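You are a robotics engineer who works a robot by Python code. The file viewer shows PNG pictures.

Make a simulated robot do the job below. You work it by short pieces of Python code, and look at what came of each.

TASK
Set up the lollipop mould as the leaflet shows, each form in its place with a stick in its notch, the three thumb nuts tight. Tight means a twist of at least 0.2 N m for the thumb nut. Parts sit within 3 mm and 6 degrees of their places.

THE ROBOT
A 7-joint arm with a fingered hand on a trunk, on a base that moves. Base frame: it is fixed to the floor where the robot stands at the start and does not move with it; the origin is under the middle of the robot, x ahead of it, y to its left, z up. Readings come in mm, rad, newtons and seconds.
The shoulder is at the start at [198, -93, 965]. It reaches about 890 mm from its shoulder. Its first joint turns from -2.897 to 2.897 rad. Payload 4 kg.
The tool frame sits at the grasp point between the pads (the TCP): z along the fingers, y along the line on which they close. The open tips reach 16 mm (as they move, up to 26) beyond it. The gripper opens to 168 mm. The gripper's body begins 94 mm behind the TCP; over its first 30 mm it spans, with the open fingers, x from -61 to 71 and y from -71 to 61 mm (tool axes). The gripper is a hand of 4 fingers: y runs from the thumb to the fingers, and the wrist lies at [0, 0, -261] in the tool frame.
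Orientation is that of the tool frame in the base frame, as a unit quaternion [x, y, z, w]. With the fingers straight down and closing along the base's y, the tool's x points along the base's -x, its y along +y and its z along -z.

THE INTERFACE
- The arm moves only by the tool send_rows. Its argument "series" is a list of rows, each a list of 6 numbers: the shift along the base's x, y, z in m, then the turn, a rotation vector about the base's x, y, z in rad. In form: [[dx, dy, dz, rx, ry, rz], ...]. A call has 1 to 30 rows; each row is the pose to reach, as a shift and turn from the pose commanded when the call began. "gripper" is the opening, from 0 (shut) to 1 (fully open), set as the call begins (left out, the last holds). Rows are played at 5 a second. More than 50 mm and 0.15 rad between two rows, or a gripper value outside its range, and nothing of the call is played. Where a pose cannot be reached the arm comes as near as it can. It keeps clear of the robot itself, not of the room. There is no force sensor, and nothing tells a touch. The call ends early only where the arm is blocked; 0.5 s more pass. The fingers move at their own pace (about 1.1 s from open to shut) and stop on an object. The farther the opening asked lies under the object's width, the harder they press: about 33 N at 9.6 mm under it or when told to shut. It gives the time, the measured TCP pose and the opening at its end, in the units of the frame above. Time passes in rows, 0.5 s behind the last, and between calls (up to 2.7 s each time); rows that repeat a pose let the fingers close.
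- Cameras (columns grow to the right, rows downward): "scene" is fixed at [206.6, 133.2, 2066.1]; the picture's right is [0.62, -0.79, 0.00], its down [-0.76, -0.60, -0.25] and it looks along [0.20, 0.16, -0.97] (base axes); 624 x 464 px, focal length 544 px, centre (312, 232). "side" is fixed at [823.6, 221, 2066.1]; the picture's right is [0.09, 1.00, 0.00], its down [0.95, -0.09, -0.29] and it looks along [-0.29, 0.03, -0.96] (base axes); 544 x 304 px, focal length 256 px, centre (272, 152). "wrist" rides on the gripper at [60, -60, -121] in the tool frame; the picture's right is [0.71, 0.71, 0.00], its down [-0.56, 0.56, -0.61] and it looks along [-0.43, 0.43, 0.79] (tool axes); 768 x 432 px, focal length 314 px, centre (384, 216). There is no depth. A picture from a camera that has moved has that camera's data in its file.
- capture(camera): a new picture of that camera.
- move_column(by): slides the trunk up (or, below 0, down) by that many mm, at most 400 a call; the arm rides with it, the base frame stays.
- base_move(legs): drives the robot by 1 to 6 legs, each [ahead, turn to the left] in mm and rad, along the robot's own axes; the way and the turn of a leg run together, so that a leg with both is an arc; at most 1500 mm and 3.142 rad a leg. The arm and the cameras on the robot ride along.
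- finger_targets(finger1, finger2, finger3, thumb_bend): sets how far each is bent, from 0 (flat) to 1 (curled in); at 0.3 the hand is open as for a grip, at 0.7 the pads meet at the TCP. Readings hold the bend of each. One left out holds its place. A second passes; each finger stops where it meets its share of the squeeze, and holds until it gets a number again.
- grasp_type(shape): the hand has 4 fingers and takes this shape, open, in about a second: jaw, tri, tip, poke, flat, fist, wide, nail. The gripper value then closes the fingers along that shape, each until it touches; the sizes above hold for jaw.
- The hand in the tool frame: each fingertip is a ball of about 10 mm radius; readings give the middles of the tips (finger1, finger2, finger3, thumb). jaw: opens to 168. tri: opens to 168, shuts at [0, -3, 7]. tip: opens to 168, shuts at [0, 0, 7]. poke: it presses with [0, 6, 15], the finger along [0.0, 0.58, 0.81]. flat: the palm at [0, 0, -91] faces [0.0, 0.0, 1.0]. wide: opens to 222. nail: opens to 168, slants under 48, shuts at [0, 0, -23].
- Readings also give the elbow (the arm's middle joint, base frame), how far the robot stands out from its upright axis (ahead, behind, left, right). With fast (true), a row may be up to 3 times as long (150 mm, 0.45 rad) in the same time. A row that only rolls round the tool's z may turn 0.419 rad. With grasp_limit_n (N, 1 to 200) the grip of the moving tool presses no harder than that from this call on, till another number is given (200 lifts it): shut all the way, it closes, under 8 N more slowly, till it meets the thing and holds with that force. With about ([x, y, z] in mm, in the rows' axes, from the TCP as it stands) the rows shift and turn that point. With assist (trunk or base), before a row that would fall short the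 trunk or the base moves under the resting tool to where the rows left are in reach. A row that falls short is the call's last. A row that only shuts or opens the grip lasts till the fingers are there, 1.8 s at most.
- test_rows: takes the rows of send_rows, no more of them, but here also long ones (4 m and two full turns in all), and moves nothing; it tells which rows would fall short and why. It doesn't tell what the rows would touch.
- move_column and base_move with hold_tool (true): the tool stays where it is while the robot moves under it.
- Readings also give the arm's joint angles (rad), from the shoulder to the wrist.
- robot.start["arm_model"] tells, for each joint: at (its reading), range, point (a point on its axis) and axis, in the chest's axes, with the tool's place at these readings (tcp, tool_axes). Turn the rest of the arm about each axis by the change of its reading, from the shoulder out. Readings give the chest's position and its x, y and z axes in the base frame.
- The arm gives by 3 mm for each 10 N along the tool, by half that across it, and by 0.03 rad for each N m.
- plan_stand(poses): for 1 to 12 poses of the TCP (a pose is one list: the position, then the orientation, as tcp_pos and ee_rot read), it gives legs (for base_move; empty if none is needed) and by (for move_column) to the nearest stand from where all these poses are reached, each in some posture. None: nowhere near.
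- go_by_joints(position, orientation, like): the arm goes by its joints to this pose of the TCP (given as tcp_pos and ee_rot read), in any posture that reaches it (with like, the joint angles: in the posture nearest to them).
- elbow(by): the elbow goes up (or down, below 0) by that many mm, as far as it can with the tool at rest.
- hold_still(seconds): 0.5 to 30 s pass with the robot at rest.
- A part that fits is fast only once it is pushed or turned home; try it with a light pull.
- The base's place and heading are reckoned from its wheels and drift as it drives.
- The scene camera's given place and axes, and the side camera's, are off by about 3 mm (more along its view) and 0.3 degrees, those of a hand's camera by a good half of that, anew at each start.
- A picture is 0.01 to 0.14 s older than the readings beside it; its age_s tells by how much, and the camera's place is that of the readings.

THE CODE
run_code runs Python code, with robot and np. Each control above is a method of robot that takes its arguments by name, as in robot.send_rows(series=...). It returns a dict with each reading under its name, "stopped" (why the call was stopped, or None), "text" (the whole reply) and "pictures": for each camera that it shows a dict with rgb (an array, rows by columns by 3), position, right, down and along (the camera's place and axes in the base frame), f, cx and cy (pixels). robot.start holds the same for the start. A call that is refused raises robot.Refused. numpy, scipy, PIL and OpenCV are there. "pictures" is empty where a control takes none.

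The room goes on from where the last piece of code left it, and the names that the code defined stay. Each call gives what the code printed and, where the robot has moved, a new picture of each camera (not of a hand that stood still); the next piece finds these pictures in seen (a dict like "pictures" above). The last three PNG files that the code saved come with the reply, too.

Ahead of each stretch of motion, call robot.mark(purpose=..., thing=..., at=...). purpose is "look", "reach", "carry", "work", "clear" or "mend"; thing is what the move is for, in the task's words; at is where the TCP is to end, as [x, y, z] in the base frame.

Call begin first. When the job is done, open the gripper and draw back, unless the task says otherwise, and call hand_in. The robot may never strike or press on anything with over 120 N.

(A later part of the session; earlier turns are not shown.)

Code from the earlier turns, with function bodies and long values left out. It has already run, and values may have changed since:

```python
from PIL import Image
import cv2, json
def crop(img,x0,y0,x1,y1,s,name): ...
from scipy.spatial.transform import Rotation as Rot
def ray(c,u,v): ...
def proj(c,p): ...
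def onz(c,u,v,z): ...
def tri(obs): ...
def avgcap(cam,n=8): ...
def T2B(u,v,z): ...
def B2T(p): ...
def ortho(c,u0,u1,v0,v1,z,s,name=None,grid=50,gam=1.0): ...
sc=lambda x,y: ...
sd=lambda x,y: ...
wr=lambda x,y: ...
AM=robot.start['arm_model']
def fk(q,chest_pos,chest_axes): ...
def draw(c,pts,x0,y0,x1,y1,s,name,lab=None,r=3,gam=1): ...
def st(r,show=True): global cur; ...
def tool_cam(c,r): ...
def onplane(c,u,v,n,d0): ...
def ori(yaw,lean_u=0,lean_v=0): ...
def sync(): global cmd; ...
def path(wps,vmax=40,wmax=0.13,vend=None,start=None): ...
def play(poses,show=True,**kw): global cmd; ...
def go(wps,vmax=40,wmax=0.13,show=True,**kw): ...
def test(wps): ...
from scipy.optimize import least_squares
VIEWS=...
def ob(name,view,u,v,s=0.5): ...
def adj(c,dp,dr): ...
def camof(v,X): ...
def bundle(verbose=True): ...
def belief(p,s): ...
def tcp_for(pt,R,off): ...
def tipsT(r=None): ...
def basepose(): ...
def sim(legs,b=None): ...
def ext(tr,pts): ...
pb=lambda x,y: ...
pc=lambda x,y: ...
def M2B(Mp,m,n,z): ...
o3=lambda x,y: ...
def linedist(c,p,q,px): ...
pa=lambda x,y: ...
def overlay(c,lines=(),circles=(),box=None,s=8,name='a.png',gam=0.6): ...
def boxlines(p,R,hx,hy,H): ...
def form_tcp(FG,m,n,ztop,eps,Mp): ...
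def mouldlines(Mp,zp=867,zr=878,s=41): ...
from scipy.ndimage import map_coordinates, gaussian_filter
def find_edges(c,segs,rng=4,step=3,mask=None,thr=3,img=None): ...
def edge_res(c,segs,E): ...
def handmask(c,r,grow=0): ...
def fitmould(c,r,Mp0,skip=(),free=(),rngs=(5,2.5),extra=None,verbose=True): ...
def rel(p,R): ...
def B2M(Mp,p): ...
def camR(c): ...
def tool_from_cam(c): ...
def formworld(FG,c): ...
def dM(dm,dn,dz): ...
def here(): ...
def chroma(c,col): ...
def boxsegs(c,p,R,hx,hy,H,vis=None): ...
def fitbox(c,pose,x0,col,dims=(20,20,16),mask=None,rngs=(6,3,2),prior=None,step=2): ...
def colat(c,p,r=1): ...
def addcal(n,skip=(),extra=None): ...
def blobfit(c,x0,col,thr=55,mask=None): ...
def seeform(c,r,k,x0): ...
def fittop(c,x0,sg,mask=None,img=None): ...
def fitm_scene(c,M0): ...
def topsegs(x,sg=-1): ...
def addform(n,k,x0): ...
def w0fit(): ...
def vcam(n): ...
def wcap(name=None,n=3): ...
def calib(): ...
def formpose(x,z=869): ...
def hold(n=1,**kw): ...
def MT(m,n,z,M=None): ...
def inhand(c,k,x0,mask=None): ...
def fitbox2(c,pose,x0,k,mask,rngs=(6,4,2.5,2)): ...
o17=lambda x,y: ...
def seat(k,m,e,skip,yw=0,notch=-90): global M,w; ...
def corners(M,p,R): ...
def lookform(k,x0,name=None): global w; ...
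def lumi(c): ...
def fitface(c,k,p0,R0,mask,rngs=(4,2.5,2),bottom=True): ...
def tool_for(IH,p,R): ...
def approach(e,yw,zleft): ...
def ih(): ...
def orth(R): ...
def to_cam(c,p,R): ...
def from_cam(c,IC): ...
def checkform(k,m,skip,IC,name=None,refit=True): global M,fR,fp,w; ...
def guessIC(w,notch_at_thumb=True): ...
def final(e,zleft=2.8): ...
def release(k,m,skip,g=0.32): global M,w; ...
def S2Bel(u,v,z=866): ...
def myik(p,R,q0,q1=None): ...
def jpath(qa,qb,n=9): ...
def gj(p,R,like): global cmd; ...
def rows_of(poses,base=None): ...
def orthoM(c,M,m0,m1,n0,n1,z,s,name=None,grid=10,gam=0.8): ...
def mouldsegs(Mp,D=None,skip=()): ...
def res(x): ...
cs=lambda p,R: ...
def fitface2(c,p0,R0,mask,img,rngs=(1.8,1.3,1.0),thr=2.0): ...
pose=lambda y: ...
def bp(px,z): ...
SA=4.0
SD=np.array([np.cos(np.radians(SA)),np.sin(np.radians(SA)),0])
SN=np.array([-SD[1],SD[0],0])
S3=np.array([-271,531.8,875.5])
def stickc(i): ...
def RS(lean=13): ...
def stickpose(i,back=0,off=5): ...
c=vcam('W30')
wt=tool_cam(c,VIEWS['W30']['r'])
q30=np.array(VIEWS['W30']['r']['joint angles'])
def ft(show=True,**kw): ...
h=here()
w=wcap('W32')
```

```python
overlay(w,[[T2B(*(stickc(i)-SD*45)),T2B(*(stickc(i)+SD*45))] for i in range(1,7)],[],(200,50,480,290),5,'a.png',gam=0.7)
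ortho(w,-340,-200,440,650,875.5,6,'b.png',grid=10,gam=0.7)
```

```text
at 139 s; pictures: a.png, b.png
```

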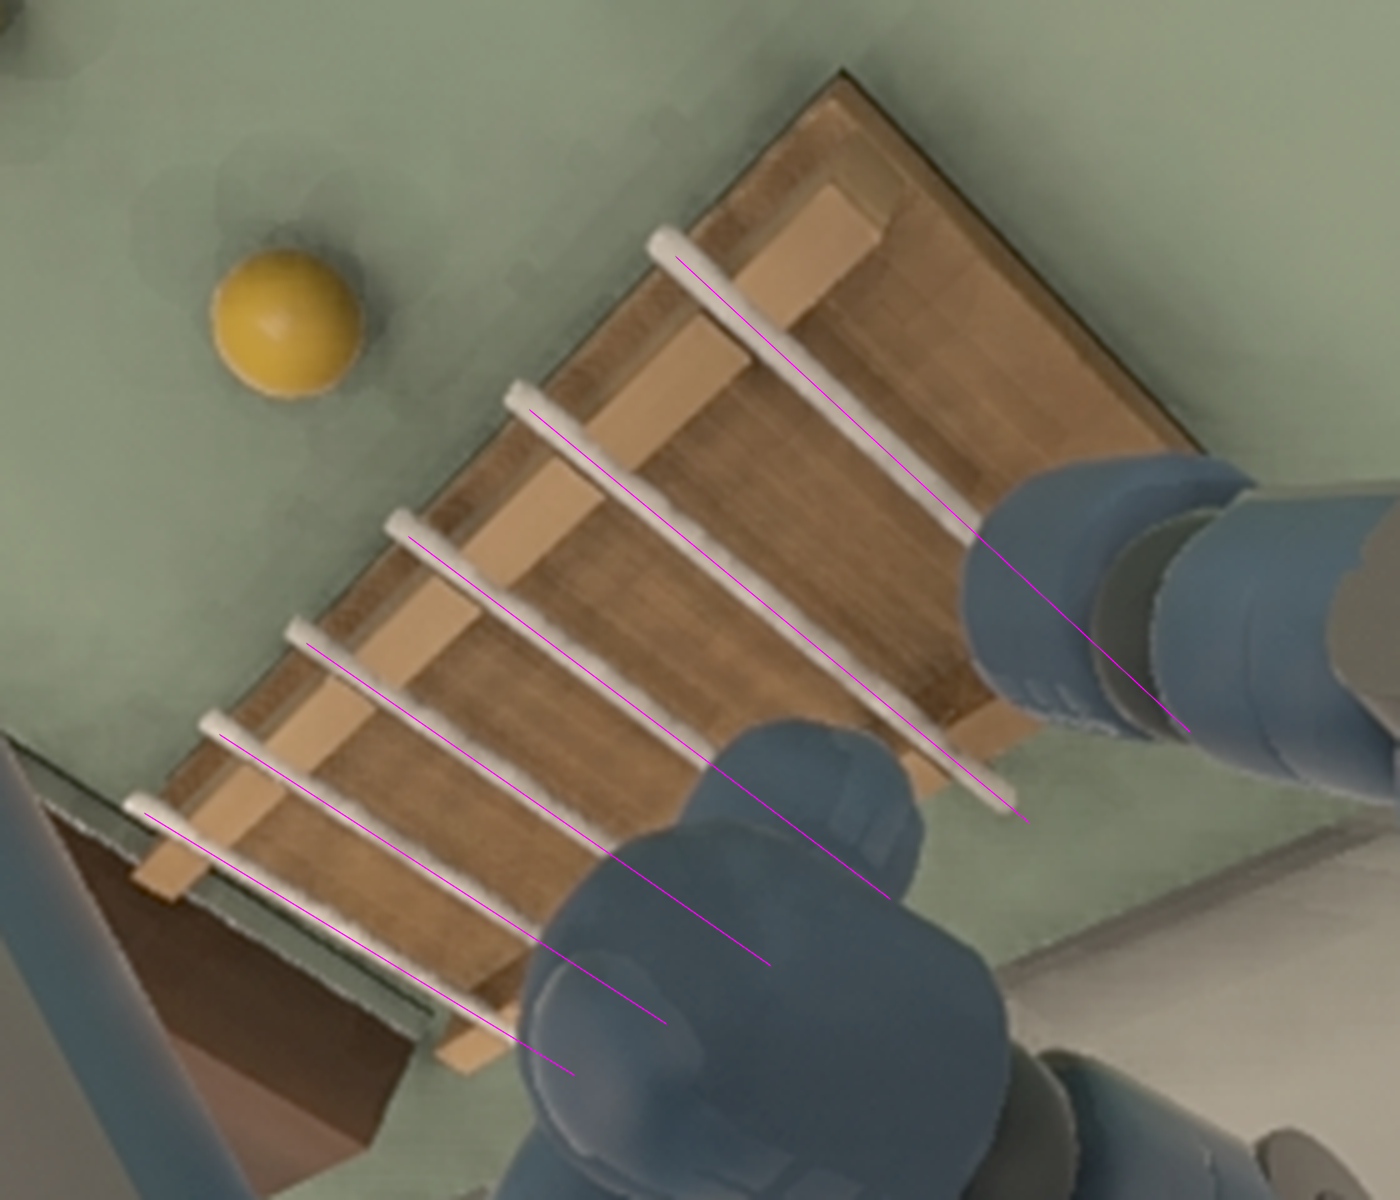

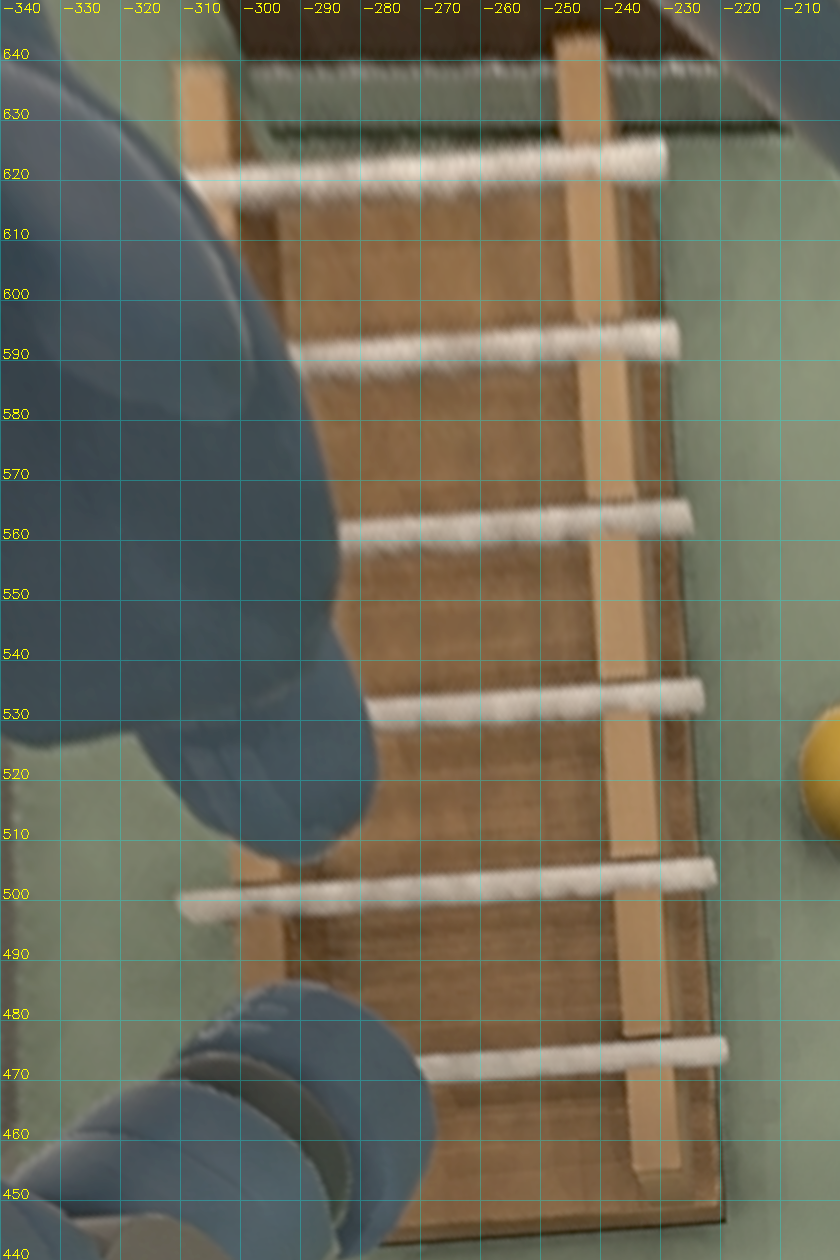

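```python
def ridge(c,p,q,rng=7,mask=None,t0=0.03,t1=0.97,step=3,thr=4,img=None):
    g=gaussian_filter(lumi(c) if img is None else img,0.6);a,b=proj(c,p),proj(c,q);L=np.linalg.norm(b-a);d=(b-a)/L;n=np.array([-d[1],d[0]]);out=[]
    for t in np.linspace(t0,t1,max(3,int(L*(t1-t0)/step))):
        P=p+(q-p)*t;x=proj(c,P);wd=4*c['f']/((P-c['position'])@c['along'])
        if not(12<x[0]<755 and 12<x[1]<420) or (mask is not None and mask[int(x[1]),int(x[0])]): continue
        s=np.arange(-rng-wd/2,rng+wd/2+.01,0.25);pr=0
        for o in(-1,0,1):
            xy=x+s[:,None]*n+o*d-0.5;pr=pr+map_coordinates(g,[xy[:,1],xy[:,0]],order=1)/3
        gr=np.gradient(pr,0.25);best=None
        for k in range(int(wd*3.2),int(wd*5.6)+1):
            sc=np.minimum(gr[:-k],-gr[k:])+0.25*(gr[:-k]-gr[k:]);j=np.argmax(sc)
            if best is None or sc[j]>best[0]: best=(sc[j],j,j+k)
        _,i,j=best
        if min(gr[i],-gr[j])<thr: continue
        def sub(gg,j):
            lo=max(0,j-4);ww=np.clip(gg[lo:j+5]-0.6*gg[j],0,None);return (s[lo:j+5]*ww).sum()/ww.sum()
        s0,s1=sub(gr,i),sub(-gr,j);out.append((t,x+n*(s0+s1)/2,(s1-s0)/wd*4))
    return out
def endpt(c,p,q,rng=9,img=None):
    "end of the bright stick near q (pixel)"
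    g=gaussian_filter(lumi(c) if img is None else img,0.6);a,b=proj(c,p),proj(c,q);d=(b-a)/np.linalg.norm(b-a);n=np.array([-d[1],d[0]])
    s=np.arange(-rng,rng+.01,0.25);pr=0
    for o in(-0.7,0,0.7):
        xy=b+s[:,None]*d+o*n-0.5;pr=pr+map_coordinates(g,[xy[:,1],xy[:,0]],order=1)/3
    gr=-np.gradient(pr,0.25);j=np.argmax(gr);lo=max(0,j-4);ww=np.clip(gr[lo:j+5]-0.6*gr[j],0,None)
    return b+d*(s[lo:j+5]*ww).sum()/ww.sum(),gr[j]
def ldist(c,p,q,x):
    a,b=proj(c,p),proj(c,q);d=(b-a)/np.linalg.norm(b-a);return (x-a)@np.array([-d[1],d[0]])
def capend(c,p,q,x):
    "along-image residual of the silhouette end of a flat-ended rod of radius 2"
    a,b=proj(c,p),proj(c,q);d=(b-a)/np.linalg.norm(b-a);ax=(q-p)/np.linalg.norm(q-p);v=q-c['position'];v/=np.linalg.norm(v);e=v-ax*(v@ax);e/=np.linalg.norm(e)
    return (x-b)@d-max((proj(c,q+2*e)-b)@d,(proj(c,q-2*e)-b)@d)*0.9
def rackstick(x,i,pitch=30,L=90):
    d=np.array([np.cos(x[3]),np.sin(x[3]),0]);n=np.array([-d[1],d[0],0]);cc=x[:3]+n*pitch*(i-3);return T2B(*(cc-d*L/2)),T2B(*(cc+d*L/2))
def fitrack(c,r,x0,idx,freez=True,mask=None):
    mask=handmask(c,r,2) if mask is None else mask;x=np.array(x0,float)
    for rg in (7,3):
        D=[(i,px_) for i in idx for t,px_,wd in ridge(c,*rackstick(x,i),rg,mask)];EN=[]
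        for i in idx:
            p,q=rackstick(x,i)
            for sgn,(a,b) in ((1,(p,q)),(-1,(q,p))):
                u_=proj(c,b)
                if 15<u_[0]<750 and 15<u_[1]<415 and not mask[int(u_[1]),int(u_[0])]:
                    e_,s_=endpt(c,a,b,rg+4)
                    if s_>8: EN.append((i,sgn,e_))
        f=lambda x:np.r_[[ldist(c,*rackstick(x,i),p) for i,p in D],[2*capend(c,*rackstick(x,i)[::sg],p) for i,sg,p in EN],0 if freez else (x[2]-x0[2])*100]
        so=least_squares(f,x,loss='cauchy',f_scale=0.3,x_scale=[1,1,1,0.01]);x=so.x
    print('rack',x[:3],np.degrees(x[3]).round(2),len(D),np.median(np.abs(so.fun)).round(2),[(i,sg,round(v/2,1)) for (i,sg,_),v in zip(EN,so.fun[len(D):])],[(i,round(np.median([v for (j,_),v in zip(D,so.fun) if j==i] or [9]),2)) for i in idx])
    return x
RK=fitrack(w,cur,[-268,532,875,np.radians(3.8)],range(1,7))
print(np.median([wd for t,p,wd in ridge(w,*rackstick(RK,2),3,handmask(w,cur,2))]))
x30=fitrack(vcam('W30'),VIEWS['W30']['r'],[-271,532,875,np.radians(4)],range(2,6))
print('cmd',here(),'read',B2T(cur['tcp_pos']),Rot.from_matrix(Rot.from_quat(cur['ee_rot']).as_matrix()@cmd[1].T).as_rotvec()*57.3)
r=VIEWS['W30'];print('cmd',B2T(r['cmd'][0]),'read',B2T(r['r']['tcp_pos']),Rot.from_matrix(r['R']@r['cmd'][1].T).as_rotvec()*57.3)
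```

```text
rack [-267.98  532.24  874.89] 3.88 128 0.13 [(1, 1, np.float64(0.1)), (2, 1, np.float64(-0.0)), (3, 1, np.float64(0.0)), (4, 1, np.float64(-0.1)), (5, 1, np.float64(-0.1)), (6, 1, np.float64(0.1))] [(1, np.float64(-0.04)), (2, np.float64(0.08)), (3, np.float64(0.07)), (4, np.float64(0.11)), (5, np.float64(-0.0)), (6, np.float64(-0.12))]
3.5735336079584763
rack [-271.27  531.89  874.42] 4.2 92 0.06 [(2, -1, np.float64(0.0)), (3, 1, np.float64(-3.2)), (3, -1, np.float64(0.0)), (4, 1, np.float64(-3.5)), (4, -1, np.float64(-0.1))] [(2, np.float64(0.08)), (3, np.float64(-0.01)), (4, np.float64(-0.02)), (5, np.float64(0.15))]
cmd [-262.96  459.48  928.12] read [-263.69  460.7   929.6 ] [ 0.    0.09 -0.03]
cmd [-115.  446.  950.] read [-115.53  445.68  950.  ] [ 0.23 -0.04  0.22]
at 139 s; pictures: none, as the robot has not moved
```

```python
SA=3.9;SD=np.array([np.cos(np.radians(SA)),np.sin(np.radians(SA)),0]);SN=np.array([-SD[1],SD[0],0])
S3=np.array([-267.3,530.8,874.0])
go([(stickpose(1,22),RS()),(stickpose(1,0),RS())],vmax=16)
w=wcap('W33')
def cmdcam(c):
    "the same picture with the camera placed by the commanded pose"
    Rm=Rot.from_quat(cur['ee_rot']).as_matrix();D=cmd[1]@Rm.T;o=dict(c)
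    o['position']=cmd[0]+D@(c['position']-np.array(cur['tcp_pos']))
    for k in('right','down','along'): o[k]=D@c[k]
    return o
wc=cmdcam(w)
x=fitrack(wc,dict(cur,tcp_pos=cmd[0],ee_rot=Rot.from_matrix(cmd[1]).as_quat()),np.r_[S3,np.radians(SA)],range(1,7))
p,q=rackstick(x,1);print('stick in tool',cmd[1].T@(p-cmd[0]),cmd[1].T@(q-cmd[0]))
overlay(wc,[list(rackstick(x,i)) for i in range(1,7)],[],(200,50,480,290),5,'a.png',gam=0.7)
```

```text
t 139.9 stop None | tcpT [-268.82  468.92  879.4 ] z [-0.02  0.22 -0.97] y [-1.   -0.07  0.  ] gap 113.0
  q [-1.16 -0.48  0.45  1.97  0.26  0.62 -0.53] bend [0.67, 1.0, 0.67, 0.04] tips [[15.7, 0.0, 7.3], [-0.1, -22.9, -52.2], [-16.2, 0.6, 7.0], [0.1, -124.4, -13.6]] trunk [-588.0, 2.0] base [204.5, -23.0, 0.513]
rack [-268.42  532.01  873.92] 3.63 130 0.12 [(1, 1, np.float64(-0.0)), (1, -1, np.float64(-2.8)), (2, 1, np.float64(-0.1)), (3, 1, np.float64(0.1)), (4, 1, np.float64(0.0))] [(1, np.float64(-0.05)), (2, np.float64(0.02)), (3, np.float64(-0.02)), (4, np.float64(0.06)), (5, np.float64(-0.03)), (6, np.float64(-0.01))]
stick in tool [-1.44 41.31  6.42] [ -1.03 -48.69   6.32]
at 140 s; pictures: scene, wrist, side, a.png
```

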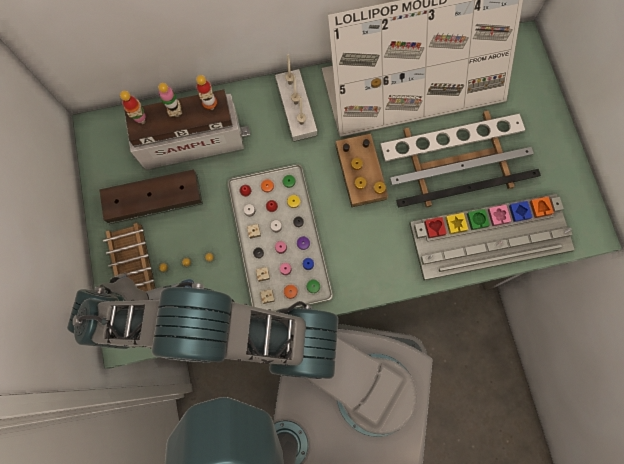

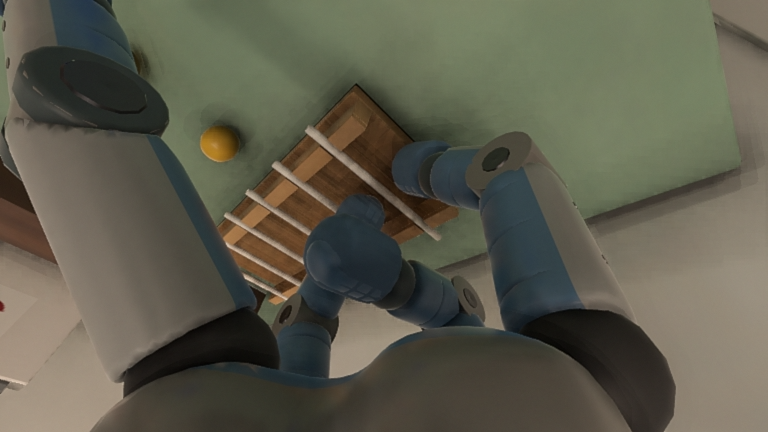

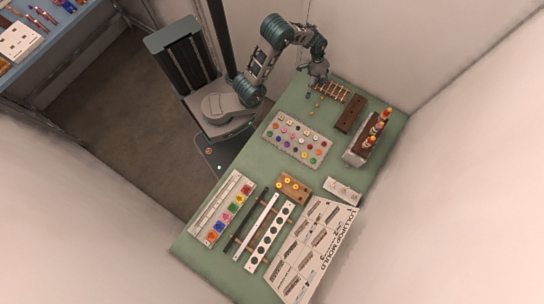

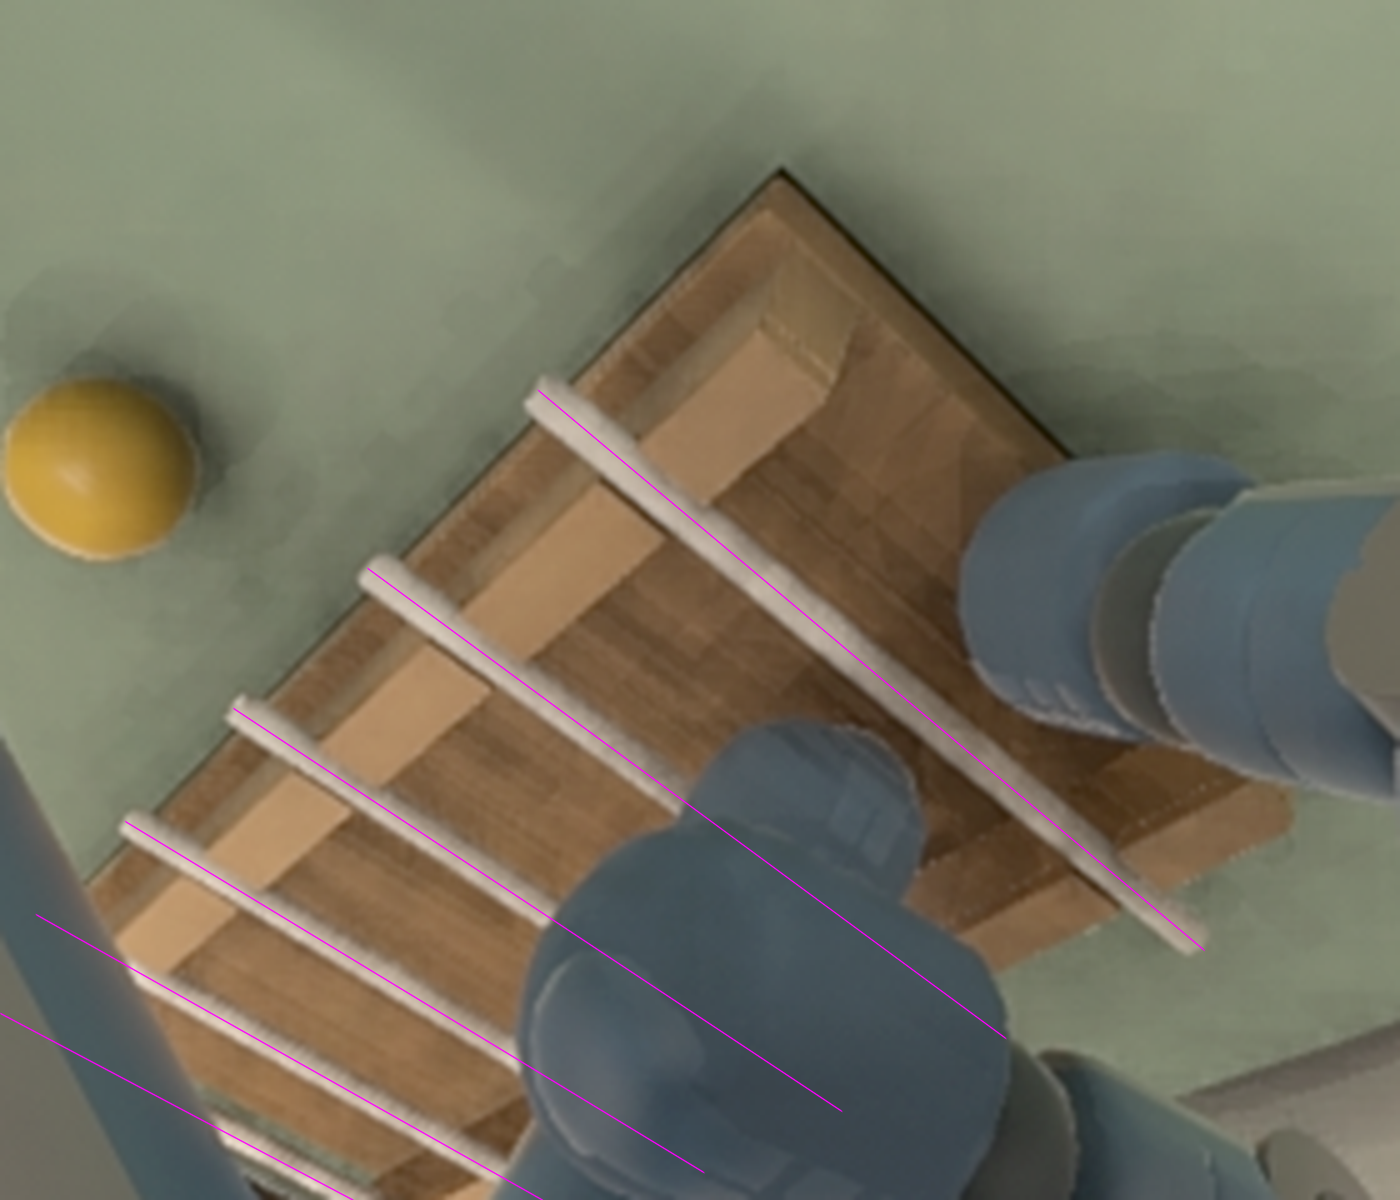

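```python
ft(finger1=0.713,finger3=0.711)
w=wcap('W34');wc=cmdcam(w)
overlay(wc,[list(rackstick(x,i)) for i in range(1,7)],[],(200,50,480,290),5,'a.png',gam=0.7)
```

```text
t 141.1 stop None | tcpT [-268.9   469.64  880.  ] z [-0.02  0.22 -0.97] y [-1.   -0.07  0.  ] gap 112.1
  q [-1.16 -0.48  0.45  1.97  0.26  0.62 -0.53] bend [0.7, 1.0, 0.7, 0.04] tips [[9.1, 0.3, 4.6], [-0.1, -22.9, -52.2], [-7.9, 0.4, 6.8], [0.1, -124.4, -13.6]] trunk [-588.0, 2.0] base [204.5, -23.0, 0.513]
at 141 s; pictures: scene, wrist, side, a.png
```

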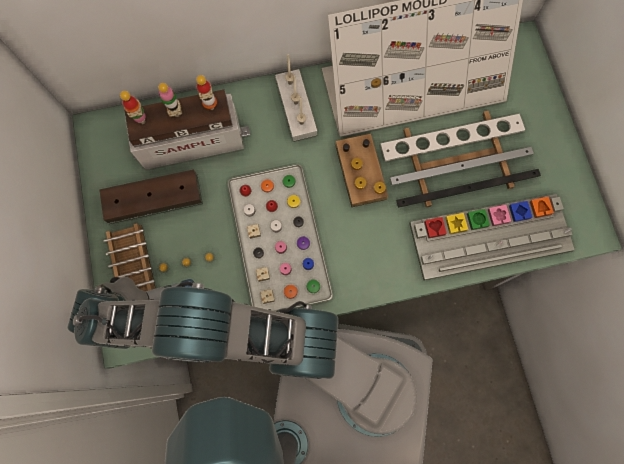

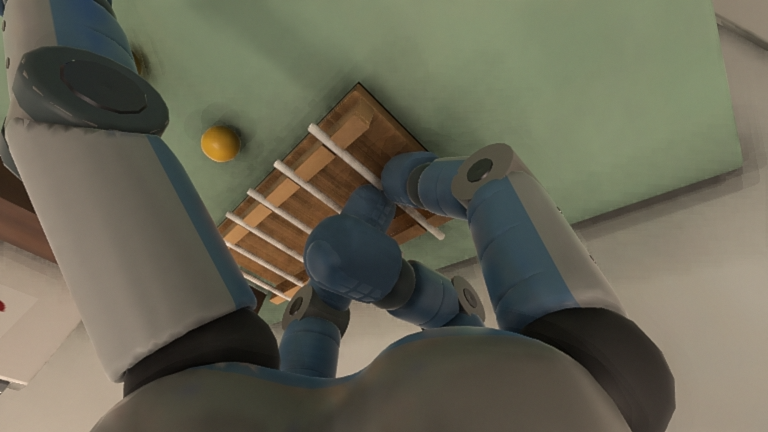

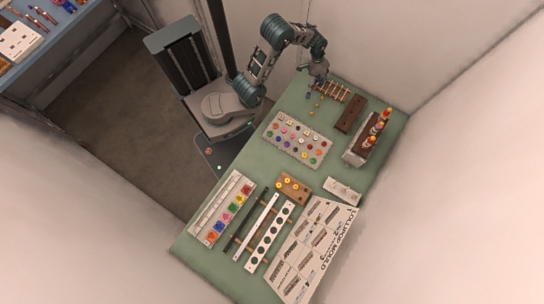

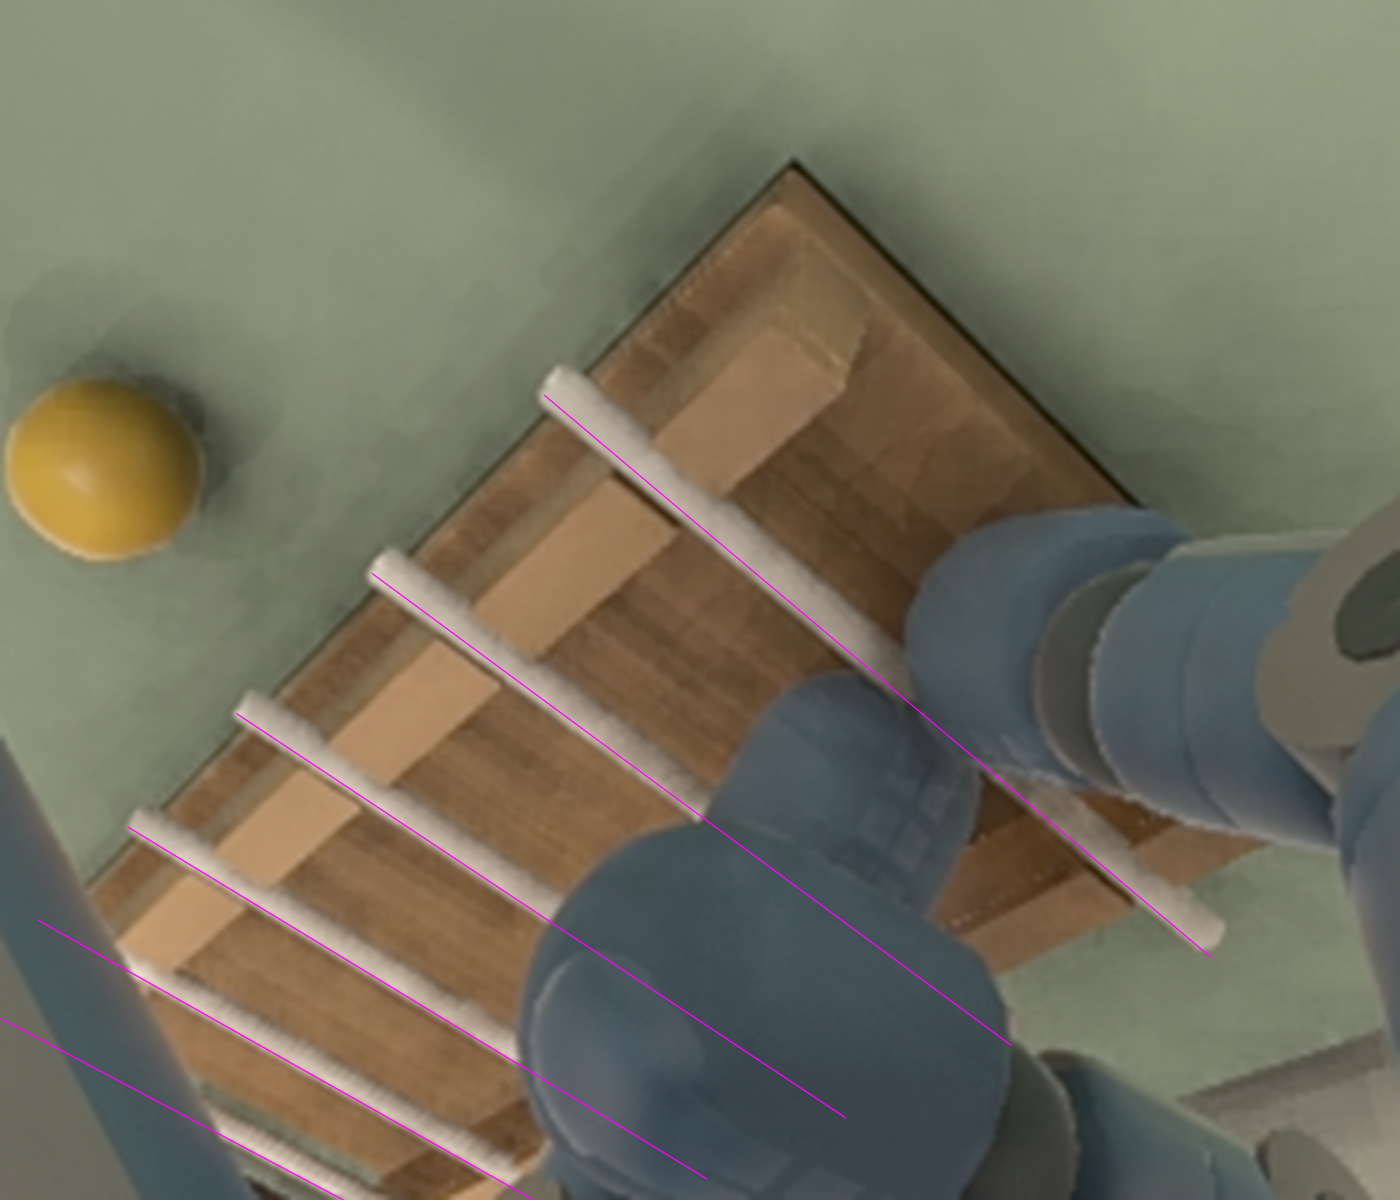

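```python
robot.mark(purpose='carry',thing='stick',at=T2B(*MT(-125,-42,883)).round().tolist())
h=here()
go([(h+[0,0,12],cmd[1]),(h+[6,0,40],RS(12))],vmax=14)
w=wcap('W35');wc=cmdcam(w)
overlay(wc,[list(rackstick(x,i)) for i in range(1,7)],[],(200,50,480,290),5,'a.png',gam=0.7)
```

```text
t 142.5 stop None | tcpT [-261.69  468.47  919.2 ] z [-0.01  0.21 -0.98] y [-1.   -0.07 -0.  ] gap 112.0
  q [-1.15 -0.49  0.35  1.96  0.27  0.74 -0.56] bend [0.71, 1.0, 0.71, 0.04] tips [[7.3, 0.1, 6.0], [-0.1, -22.9, -52.2], [-7.3, 0.0, 5.2], [0.1, -124.4, -13.6]] trunk [-588.0, 2.0] base [204.5, -23.0, 0.513]
at 143 s; pictures: scene, wrist, side, a.png
```

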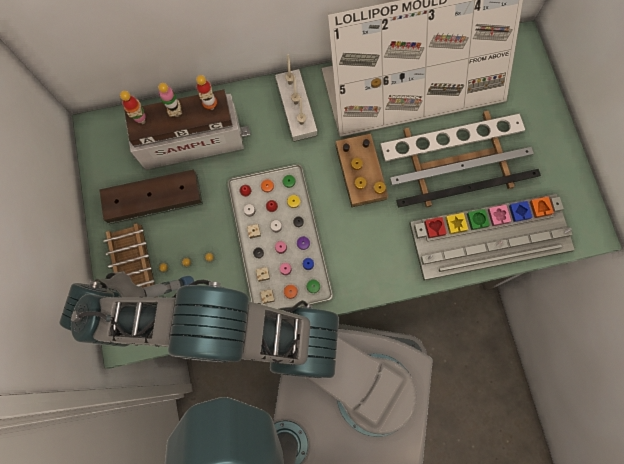

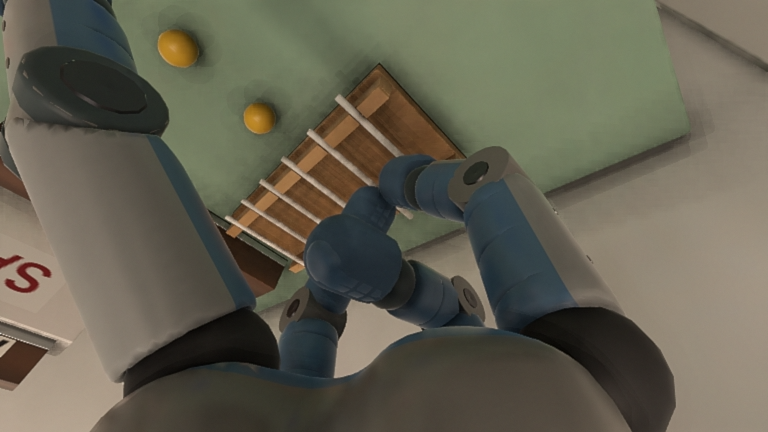

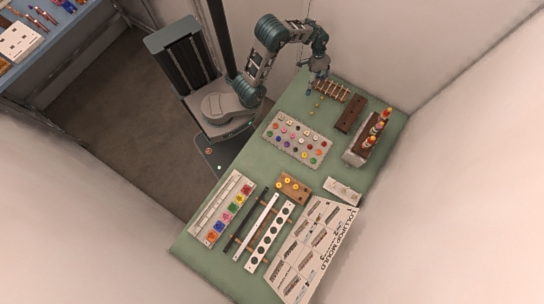

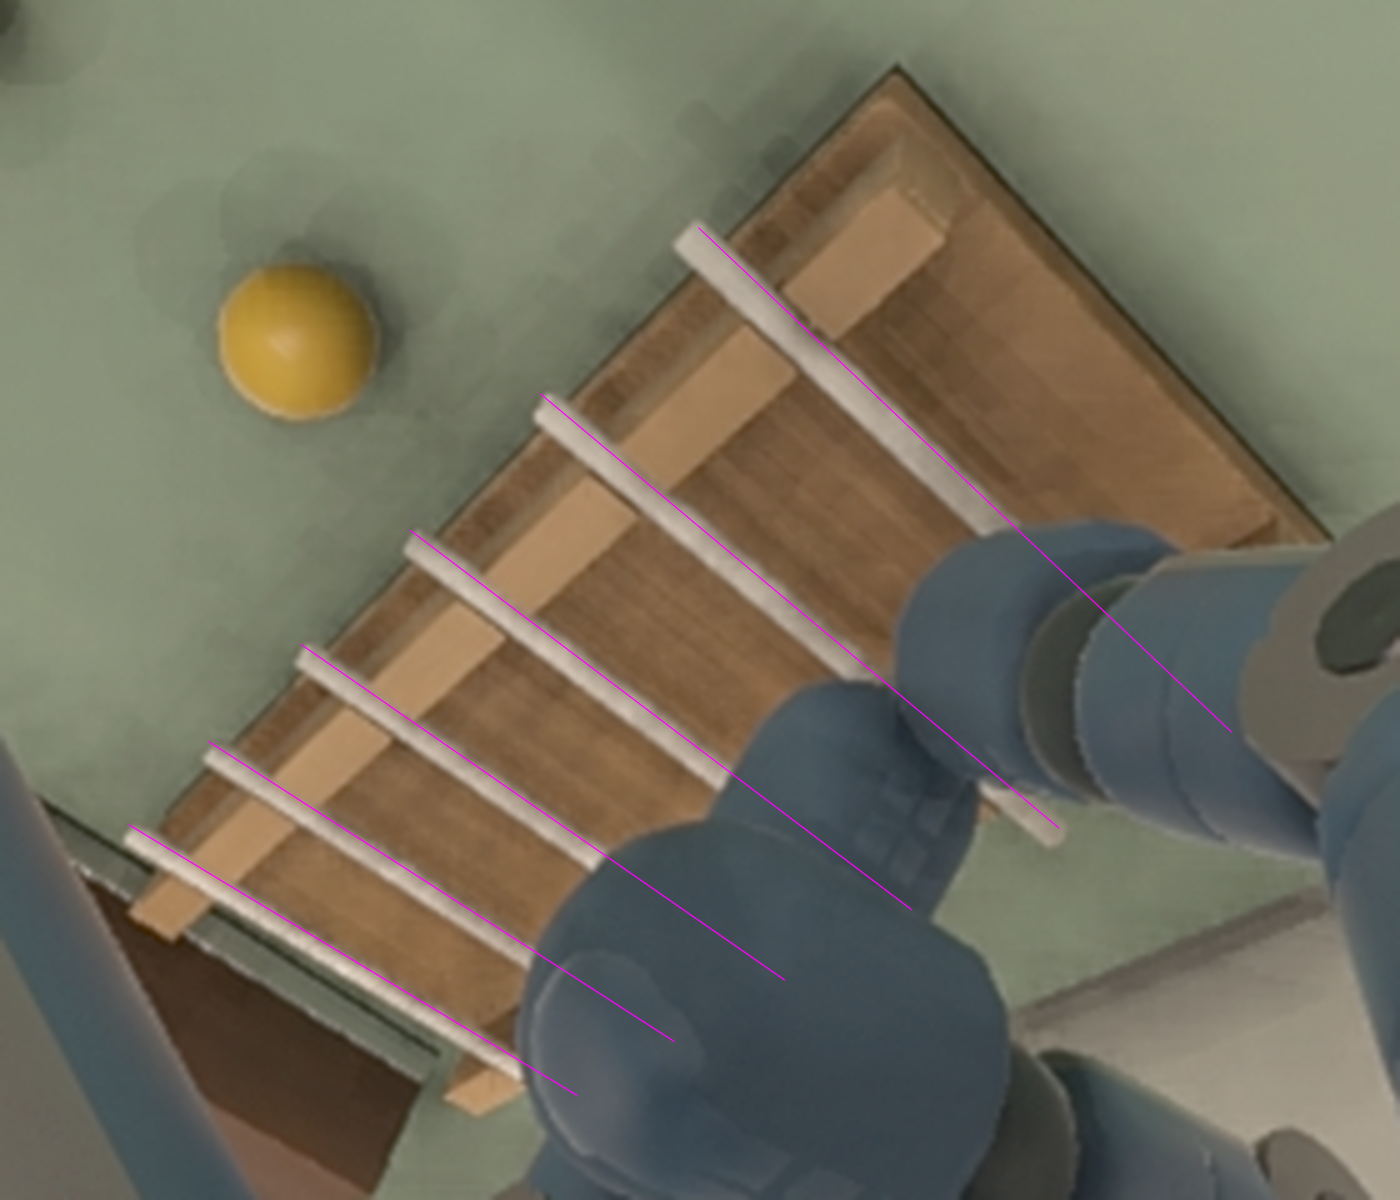

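```python
ims=[]
for nm in('W33','W34','W35'):
    c=vcam(nm);r=VIEWS[nm]['r'];wt=tool_cam(c,r);s=10;x0,y0=340,135
    im=np.array(Image.fromarray((255*np.clip(c['rgb']/160.,0,1)**0.6).astype(np.uint8)[y0:y0+110,x0:x0+100]).resize((1000,1100),Image.LANCZOS))
    for t in (r['fingertips'][0],r['fingertips'][2]):
        t=np.array(t);u=(proj(wt,t)-[x0,y0])*s;rad=10*wt['f']/((t-wt['position'])@wt['along'])*s
        cv2.circle(im,tuple(u.astype(int)),3,(255,0,255),-1);cv2.circle(im,tuple(u.astype(int)),int(rad),(255,0,255),1)
    ims.append(im)
for im,n in zip(ims,'abc'): Image.fromarray(im).save(n+'.png')
```

```text
at 143 s; pictures: a.png, b.png, c.png
```

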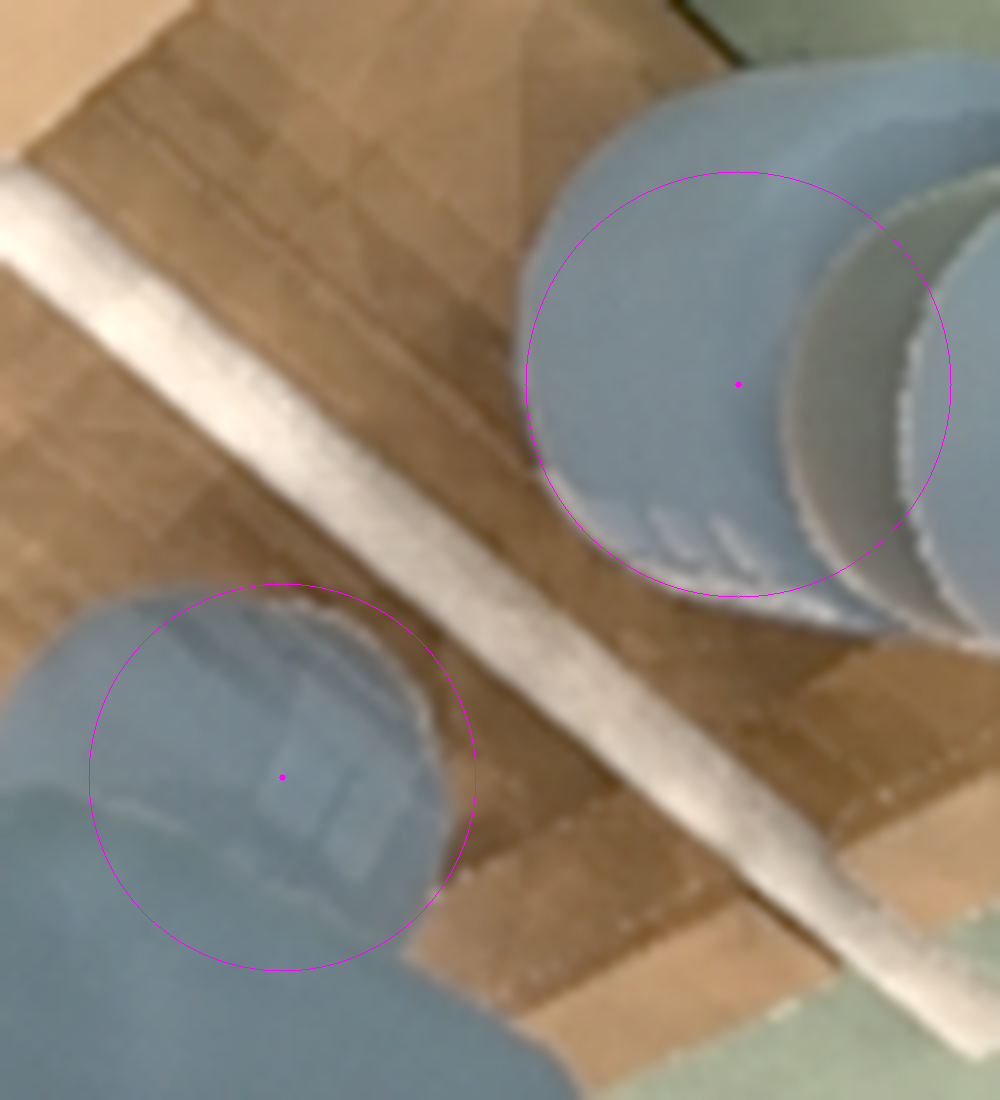

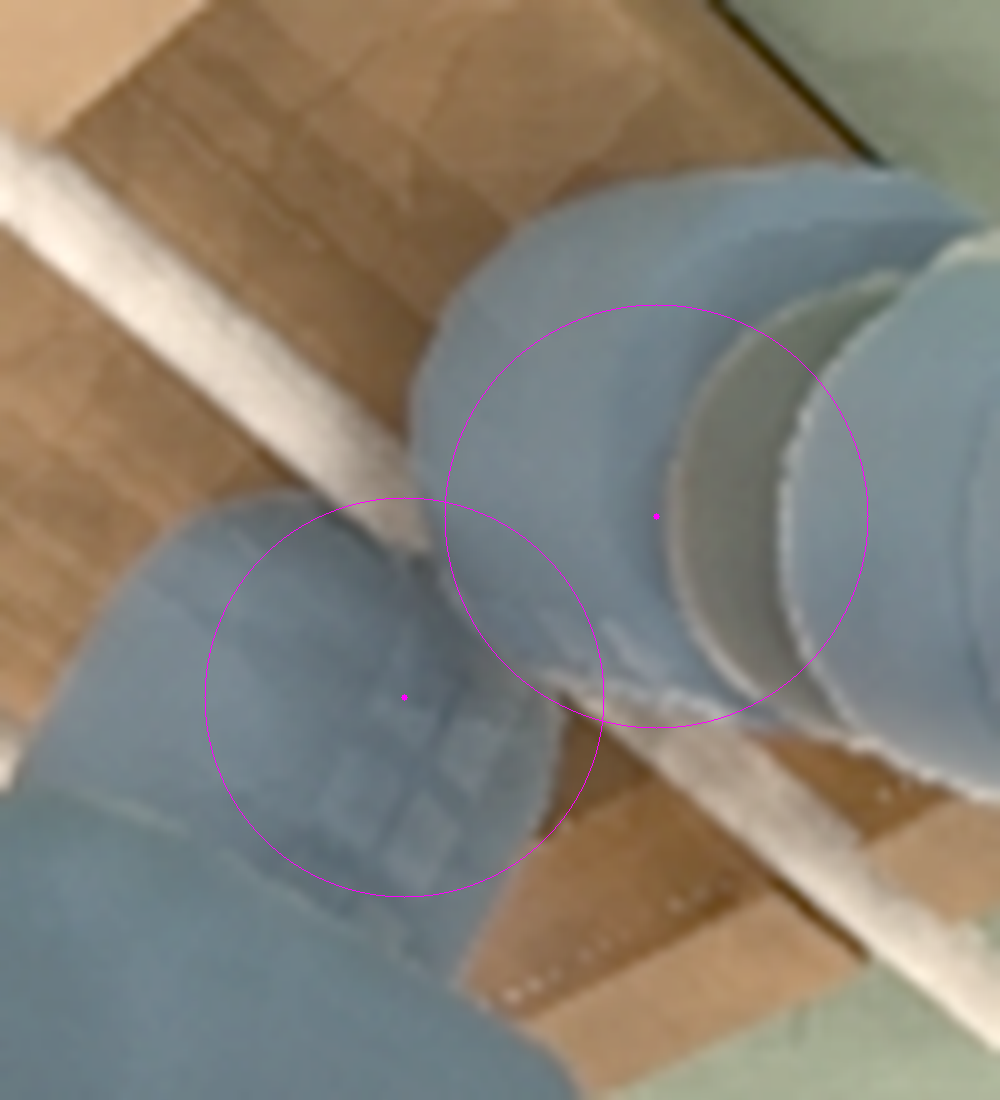

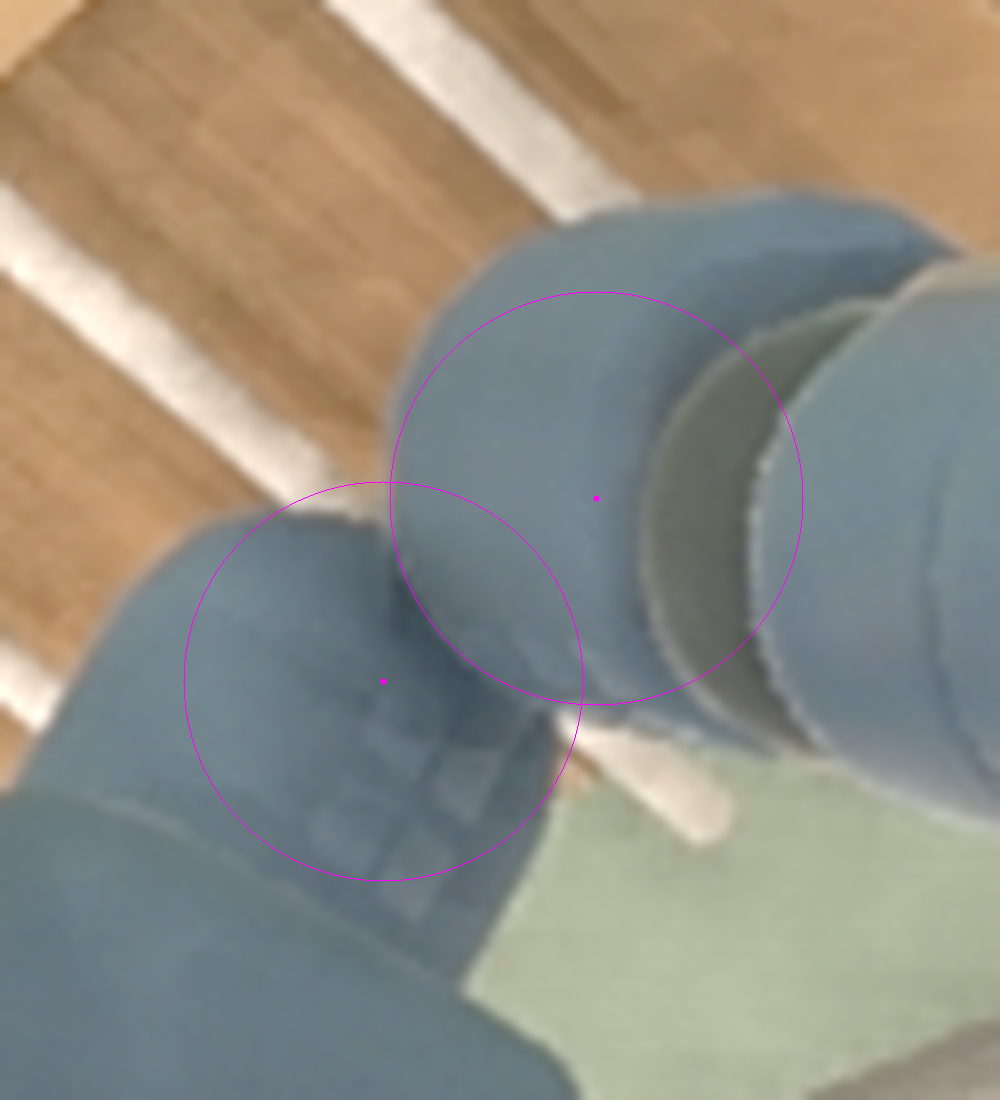

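```python
rc=dict(cur,tcp_pos=cmd[0],ee_rot=Rot.from_matrix(cmd[1]).as_quat())
x=fitrack(wc,rc,np.r_[S3,np.radians(SA)],range(1,7))
c=vcam('W33');im=(255*np.clip(c['rgb']/200.,0,1)**0.7).astype(np.uint8)
crop(im,320,70,420,170,12,'a.png')
x33=fitrack(c,VIEWS['W33']['r'],np.r_[S3,np.radians(SA)],range(1,7))
```

```text
rack [-269.45  532.91  875.03] 3.56 115 0.25 [(1, 1, np.float64(3.4)), (2, 1, np.float64(-0.0)), (3, 1, np.float64(0.1)), (4, 1, np.float64(-0.0)), (5, 1, np.float64(-0.2)), (6, 1, np.float64(0.0))] [(1, np.float64(-0.13)), (2, np.float64(0.57)), (3, np.float64(0.4)), (4, np.float64(0.18)), (5, np.float64(-0.09)), (6, np.float64(-0.31))]
rack [-267.63  531.82  873.31] 3.85 132 0.1 [(1, 1, np.float64(-4.4)), (1, -1, np.float64(-0.0)), (2, 1, np.float64(-3.8)), (3, 1, np.float64(-3.1)), (4, 1, np.float64(-2.7))] [(1, np.float64(-0.03)), (2, np.float64(0.04)), (3, np.float64(-0.02)), (4, np.float64(0.06)), (5, np.float64(-0.05)), (6, np.float64(-0.02))]
at 143 s; pictures: a.png
```

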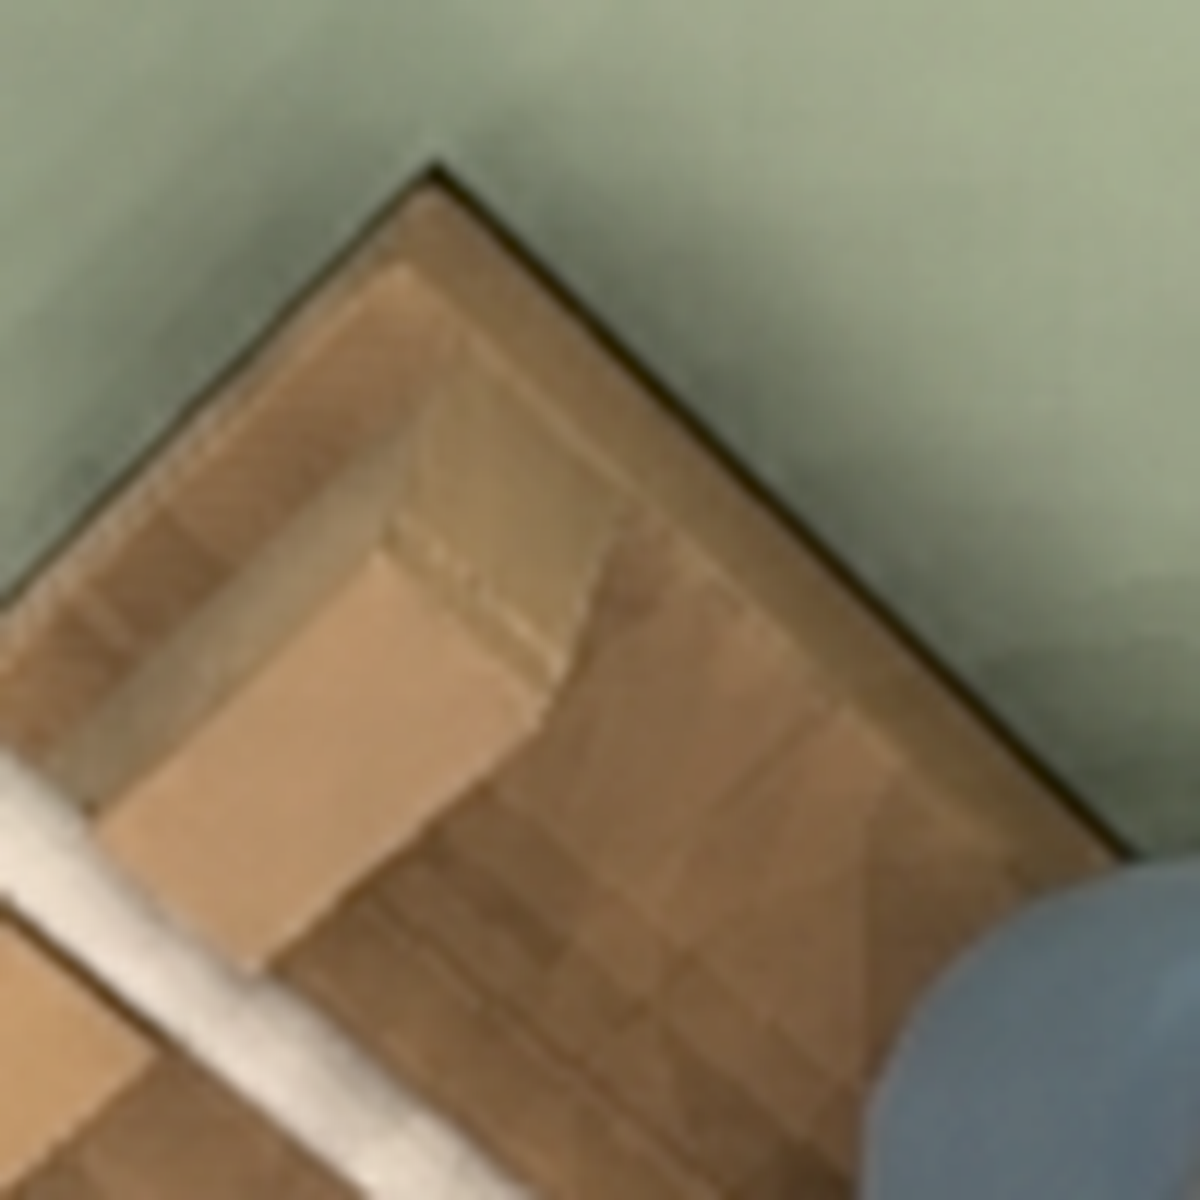

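```python
def vert(c,ptop,pbot,ztop=None,zbot=None):
    if ztop is not None: P=onz(c,*ptop,ztop);px_=pbot
    else: P=onz(c,*pbot,zbot);px_=ptop
    so=least_squares(lambda z:proj(c,np.r_[P[:2],z])-px_,[P[2]]);return B2T(P),so.x,so.fun
f=lambda p:np.array(p)/12+[320,70]
print(vert(c,f((380,555)),f((470,340)),ztop=874.3));print(vert(c,f((537,720)),f((632,500)),ztop=874.3))
print(vert(c,f((405,265)),f((435,163)),zbot=850))
def cmdcam_of(nm):
    v=VIEWS[nm];c=vcam(nm);D=v['cmd'][1]@v['R'].T;o=dict(c)
    o['position']=v['cmd'][0]+D@(c['position']-np.array(v['r']['tcp_pos']))
    for k in('right','down','along'): o[k]=D@c[k]
    return o
```

```text
(array([-227.89,  454.73,  874.3 ]), array([859.51]), array([0.39, 0.17]))
(array([-235.47,  454.78,  874.3 ]), array([859.12]), array([-1.01, -0.37]))
(array([-224.16,  456.  ,  850.  ]), array([857.55]), array([-1.34, -0.66]))
at 143 s; pictures: none, as the robot has not moved
```

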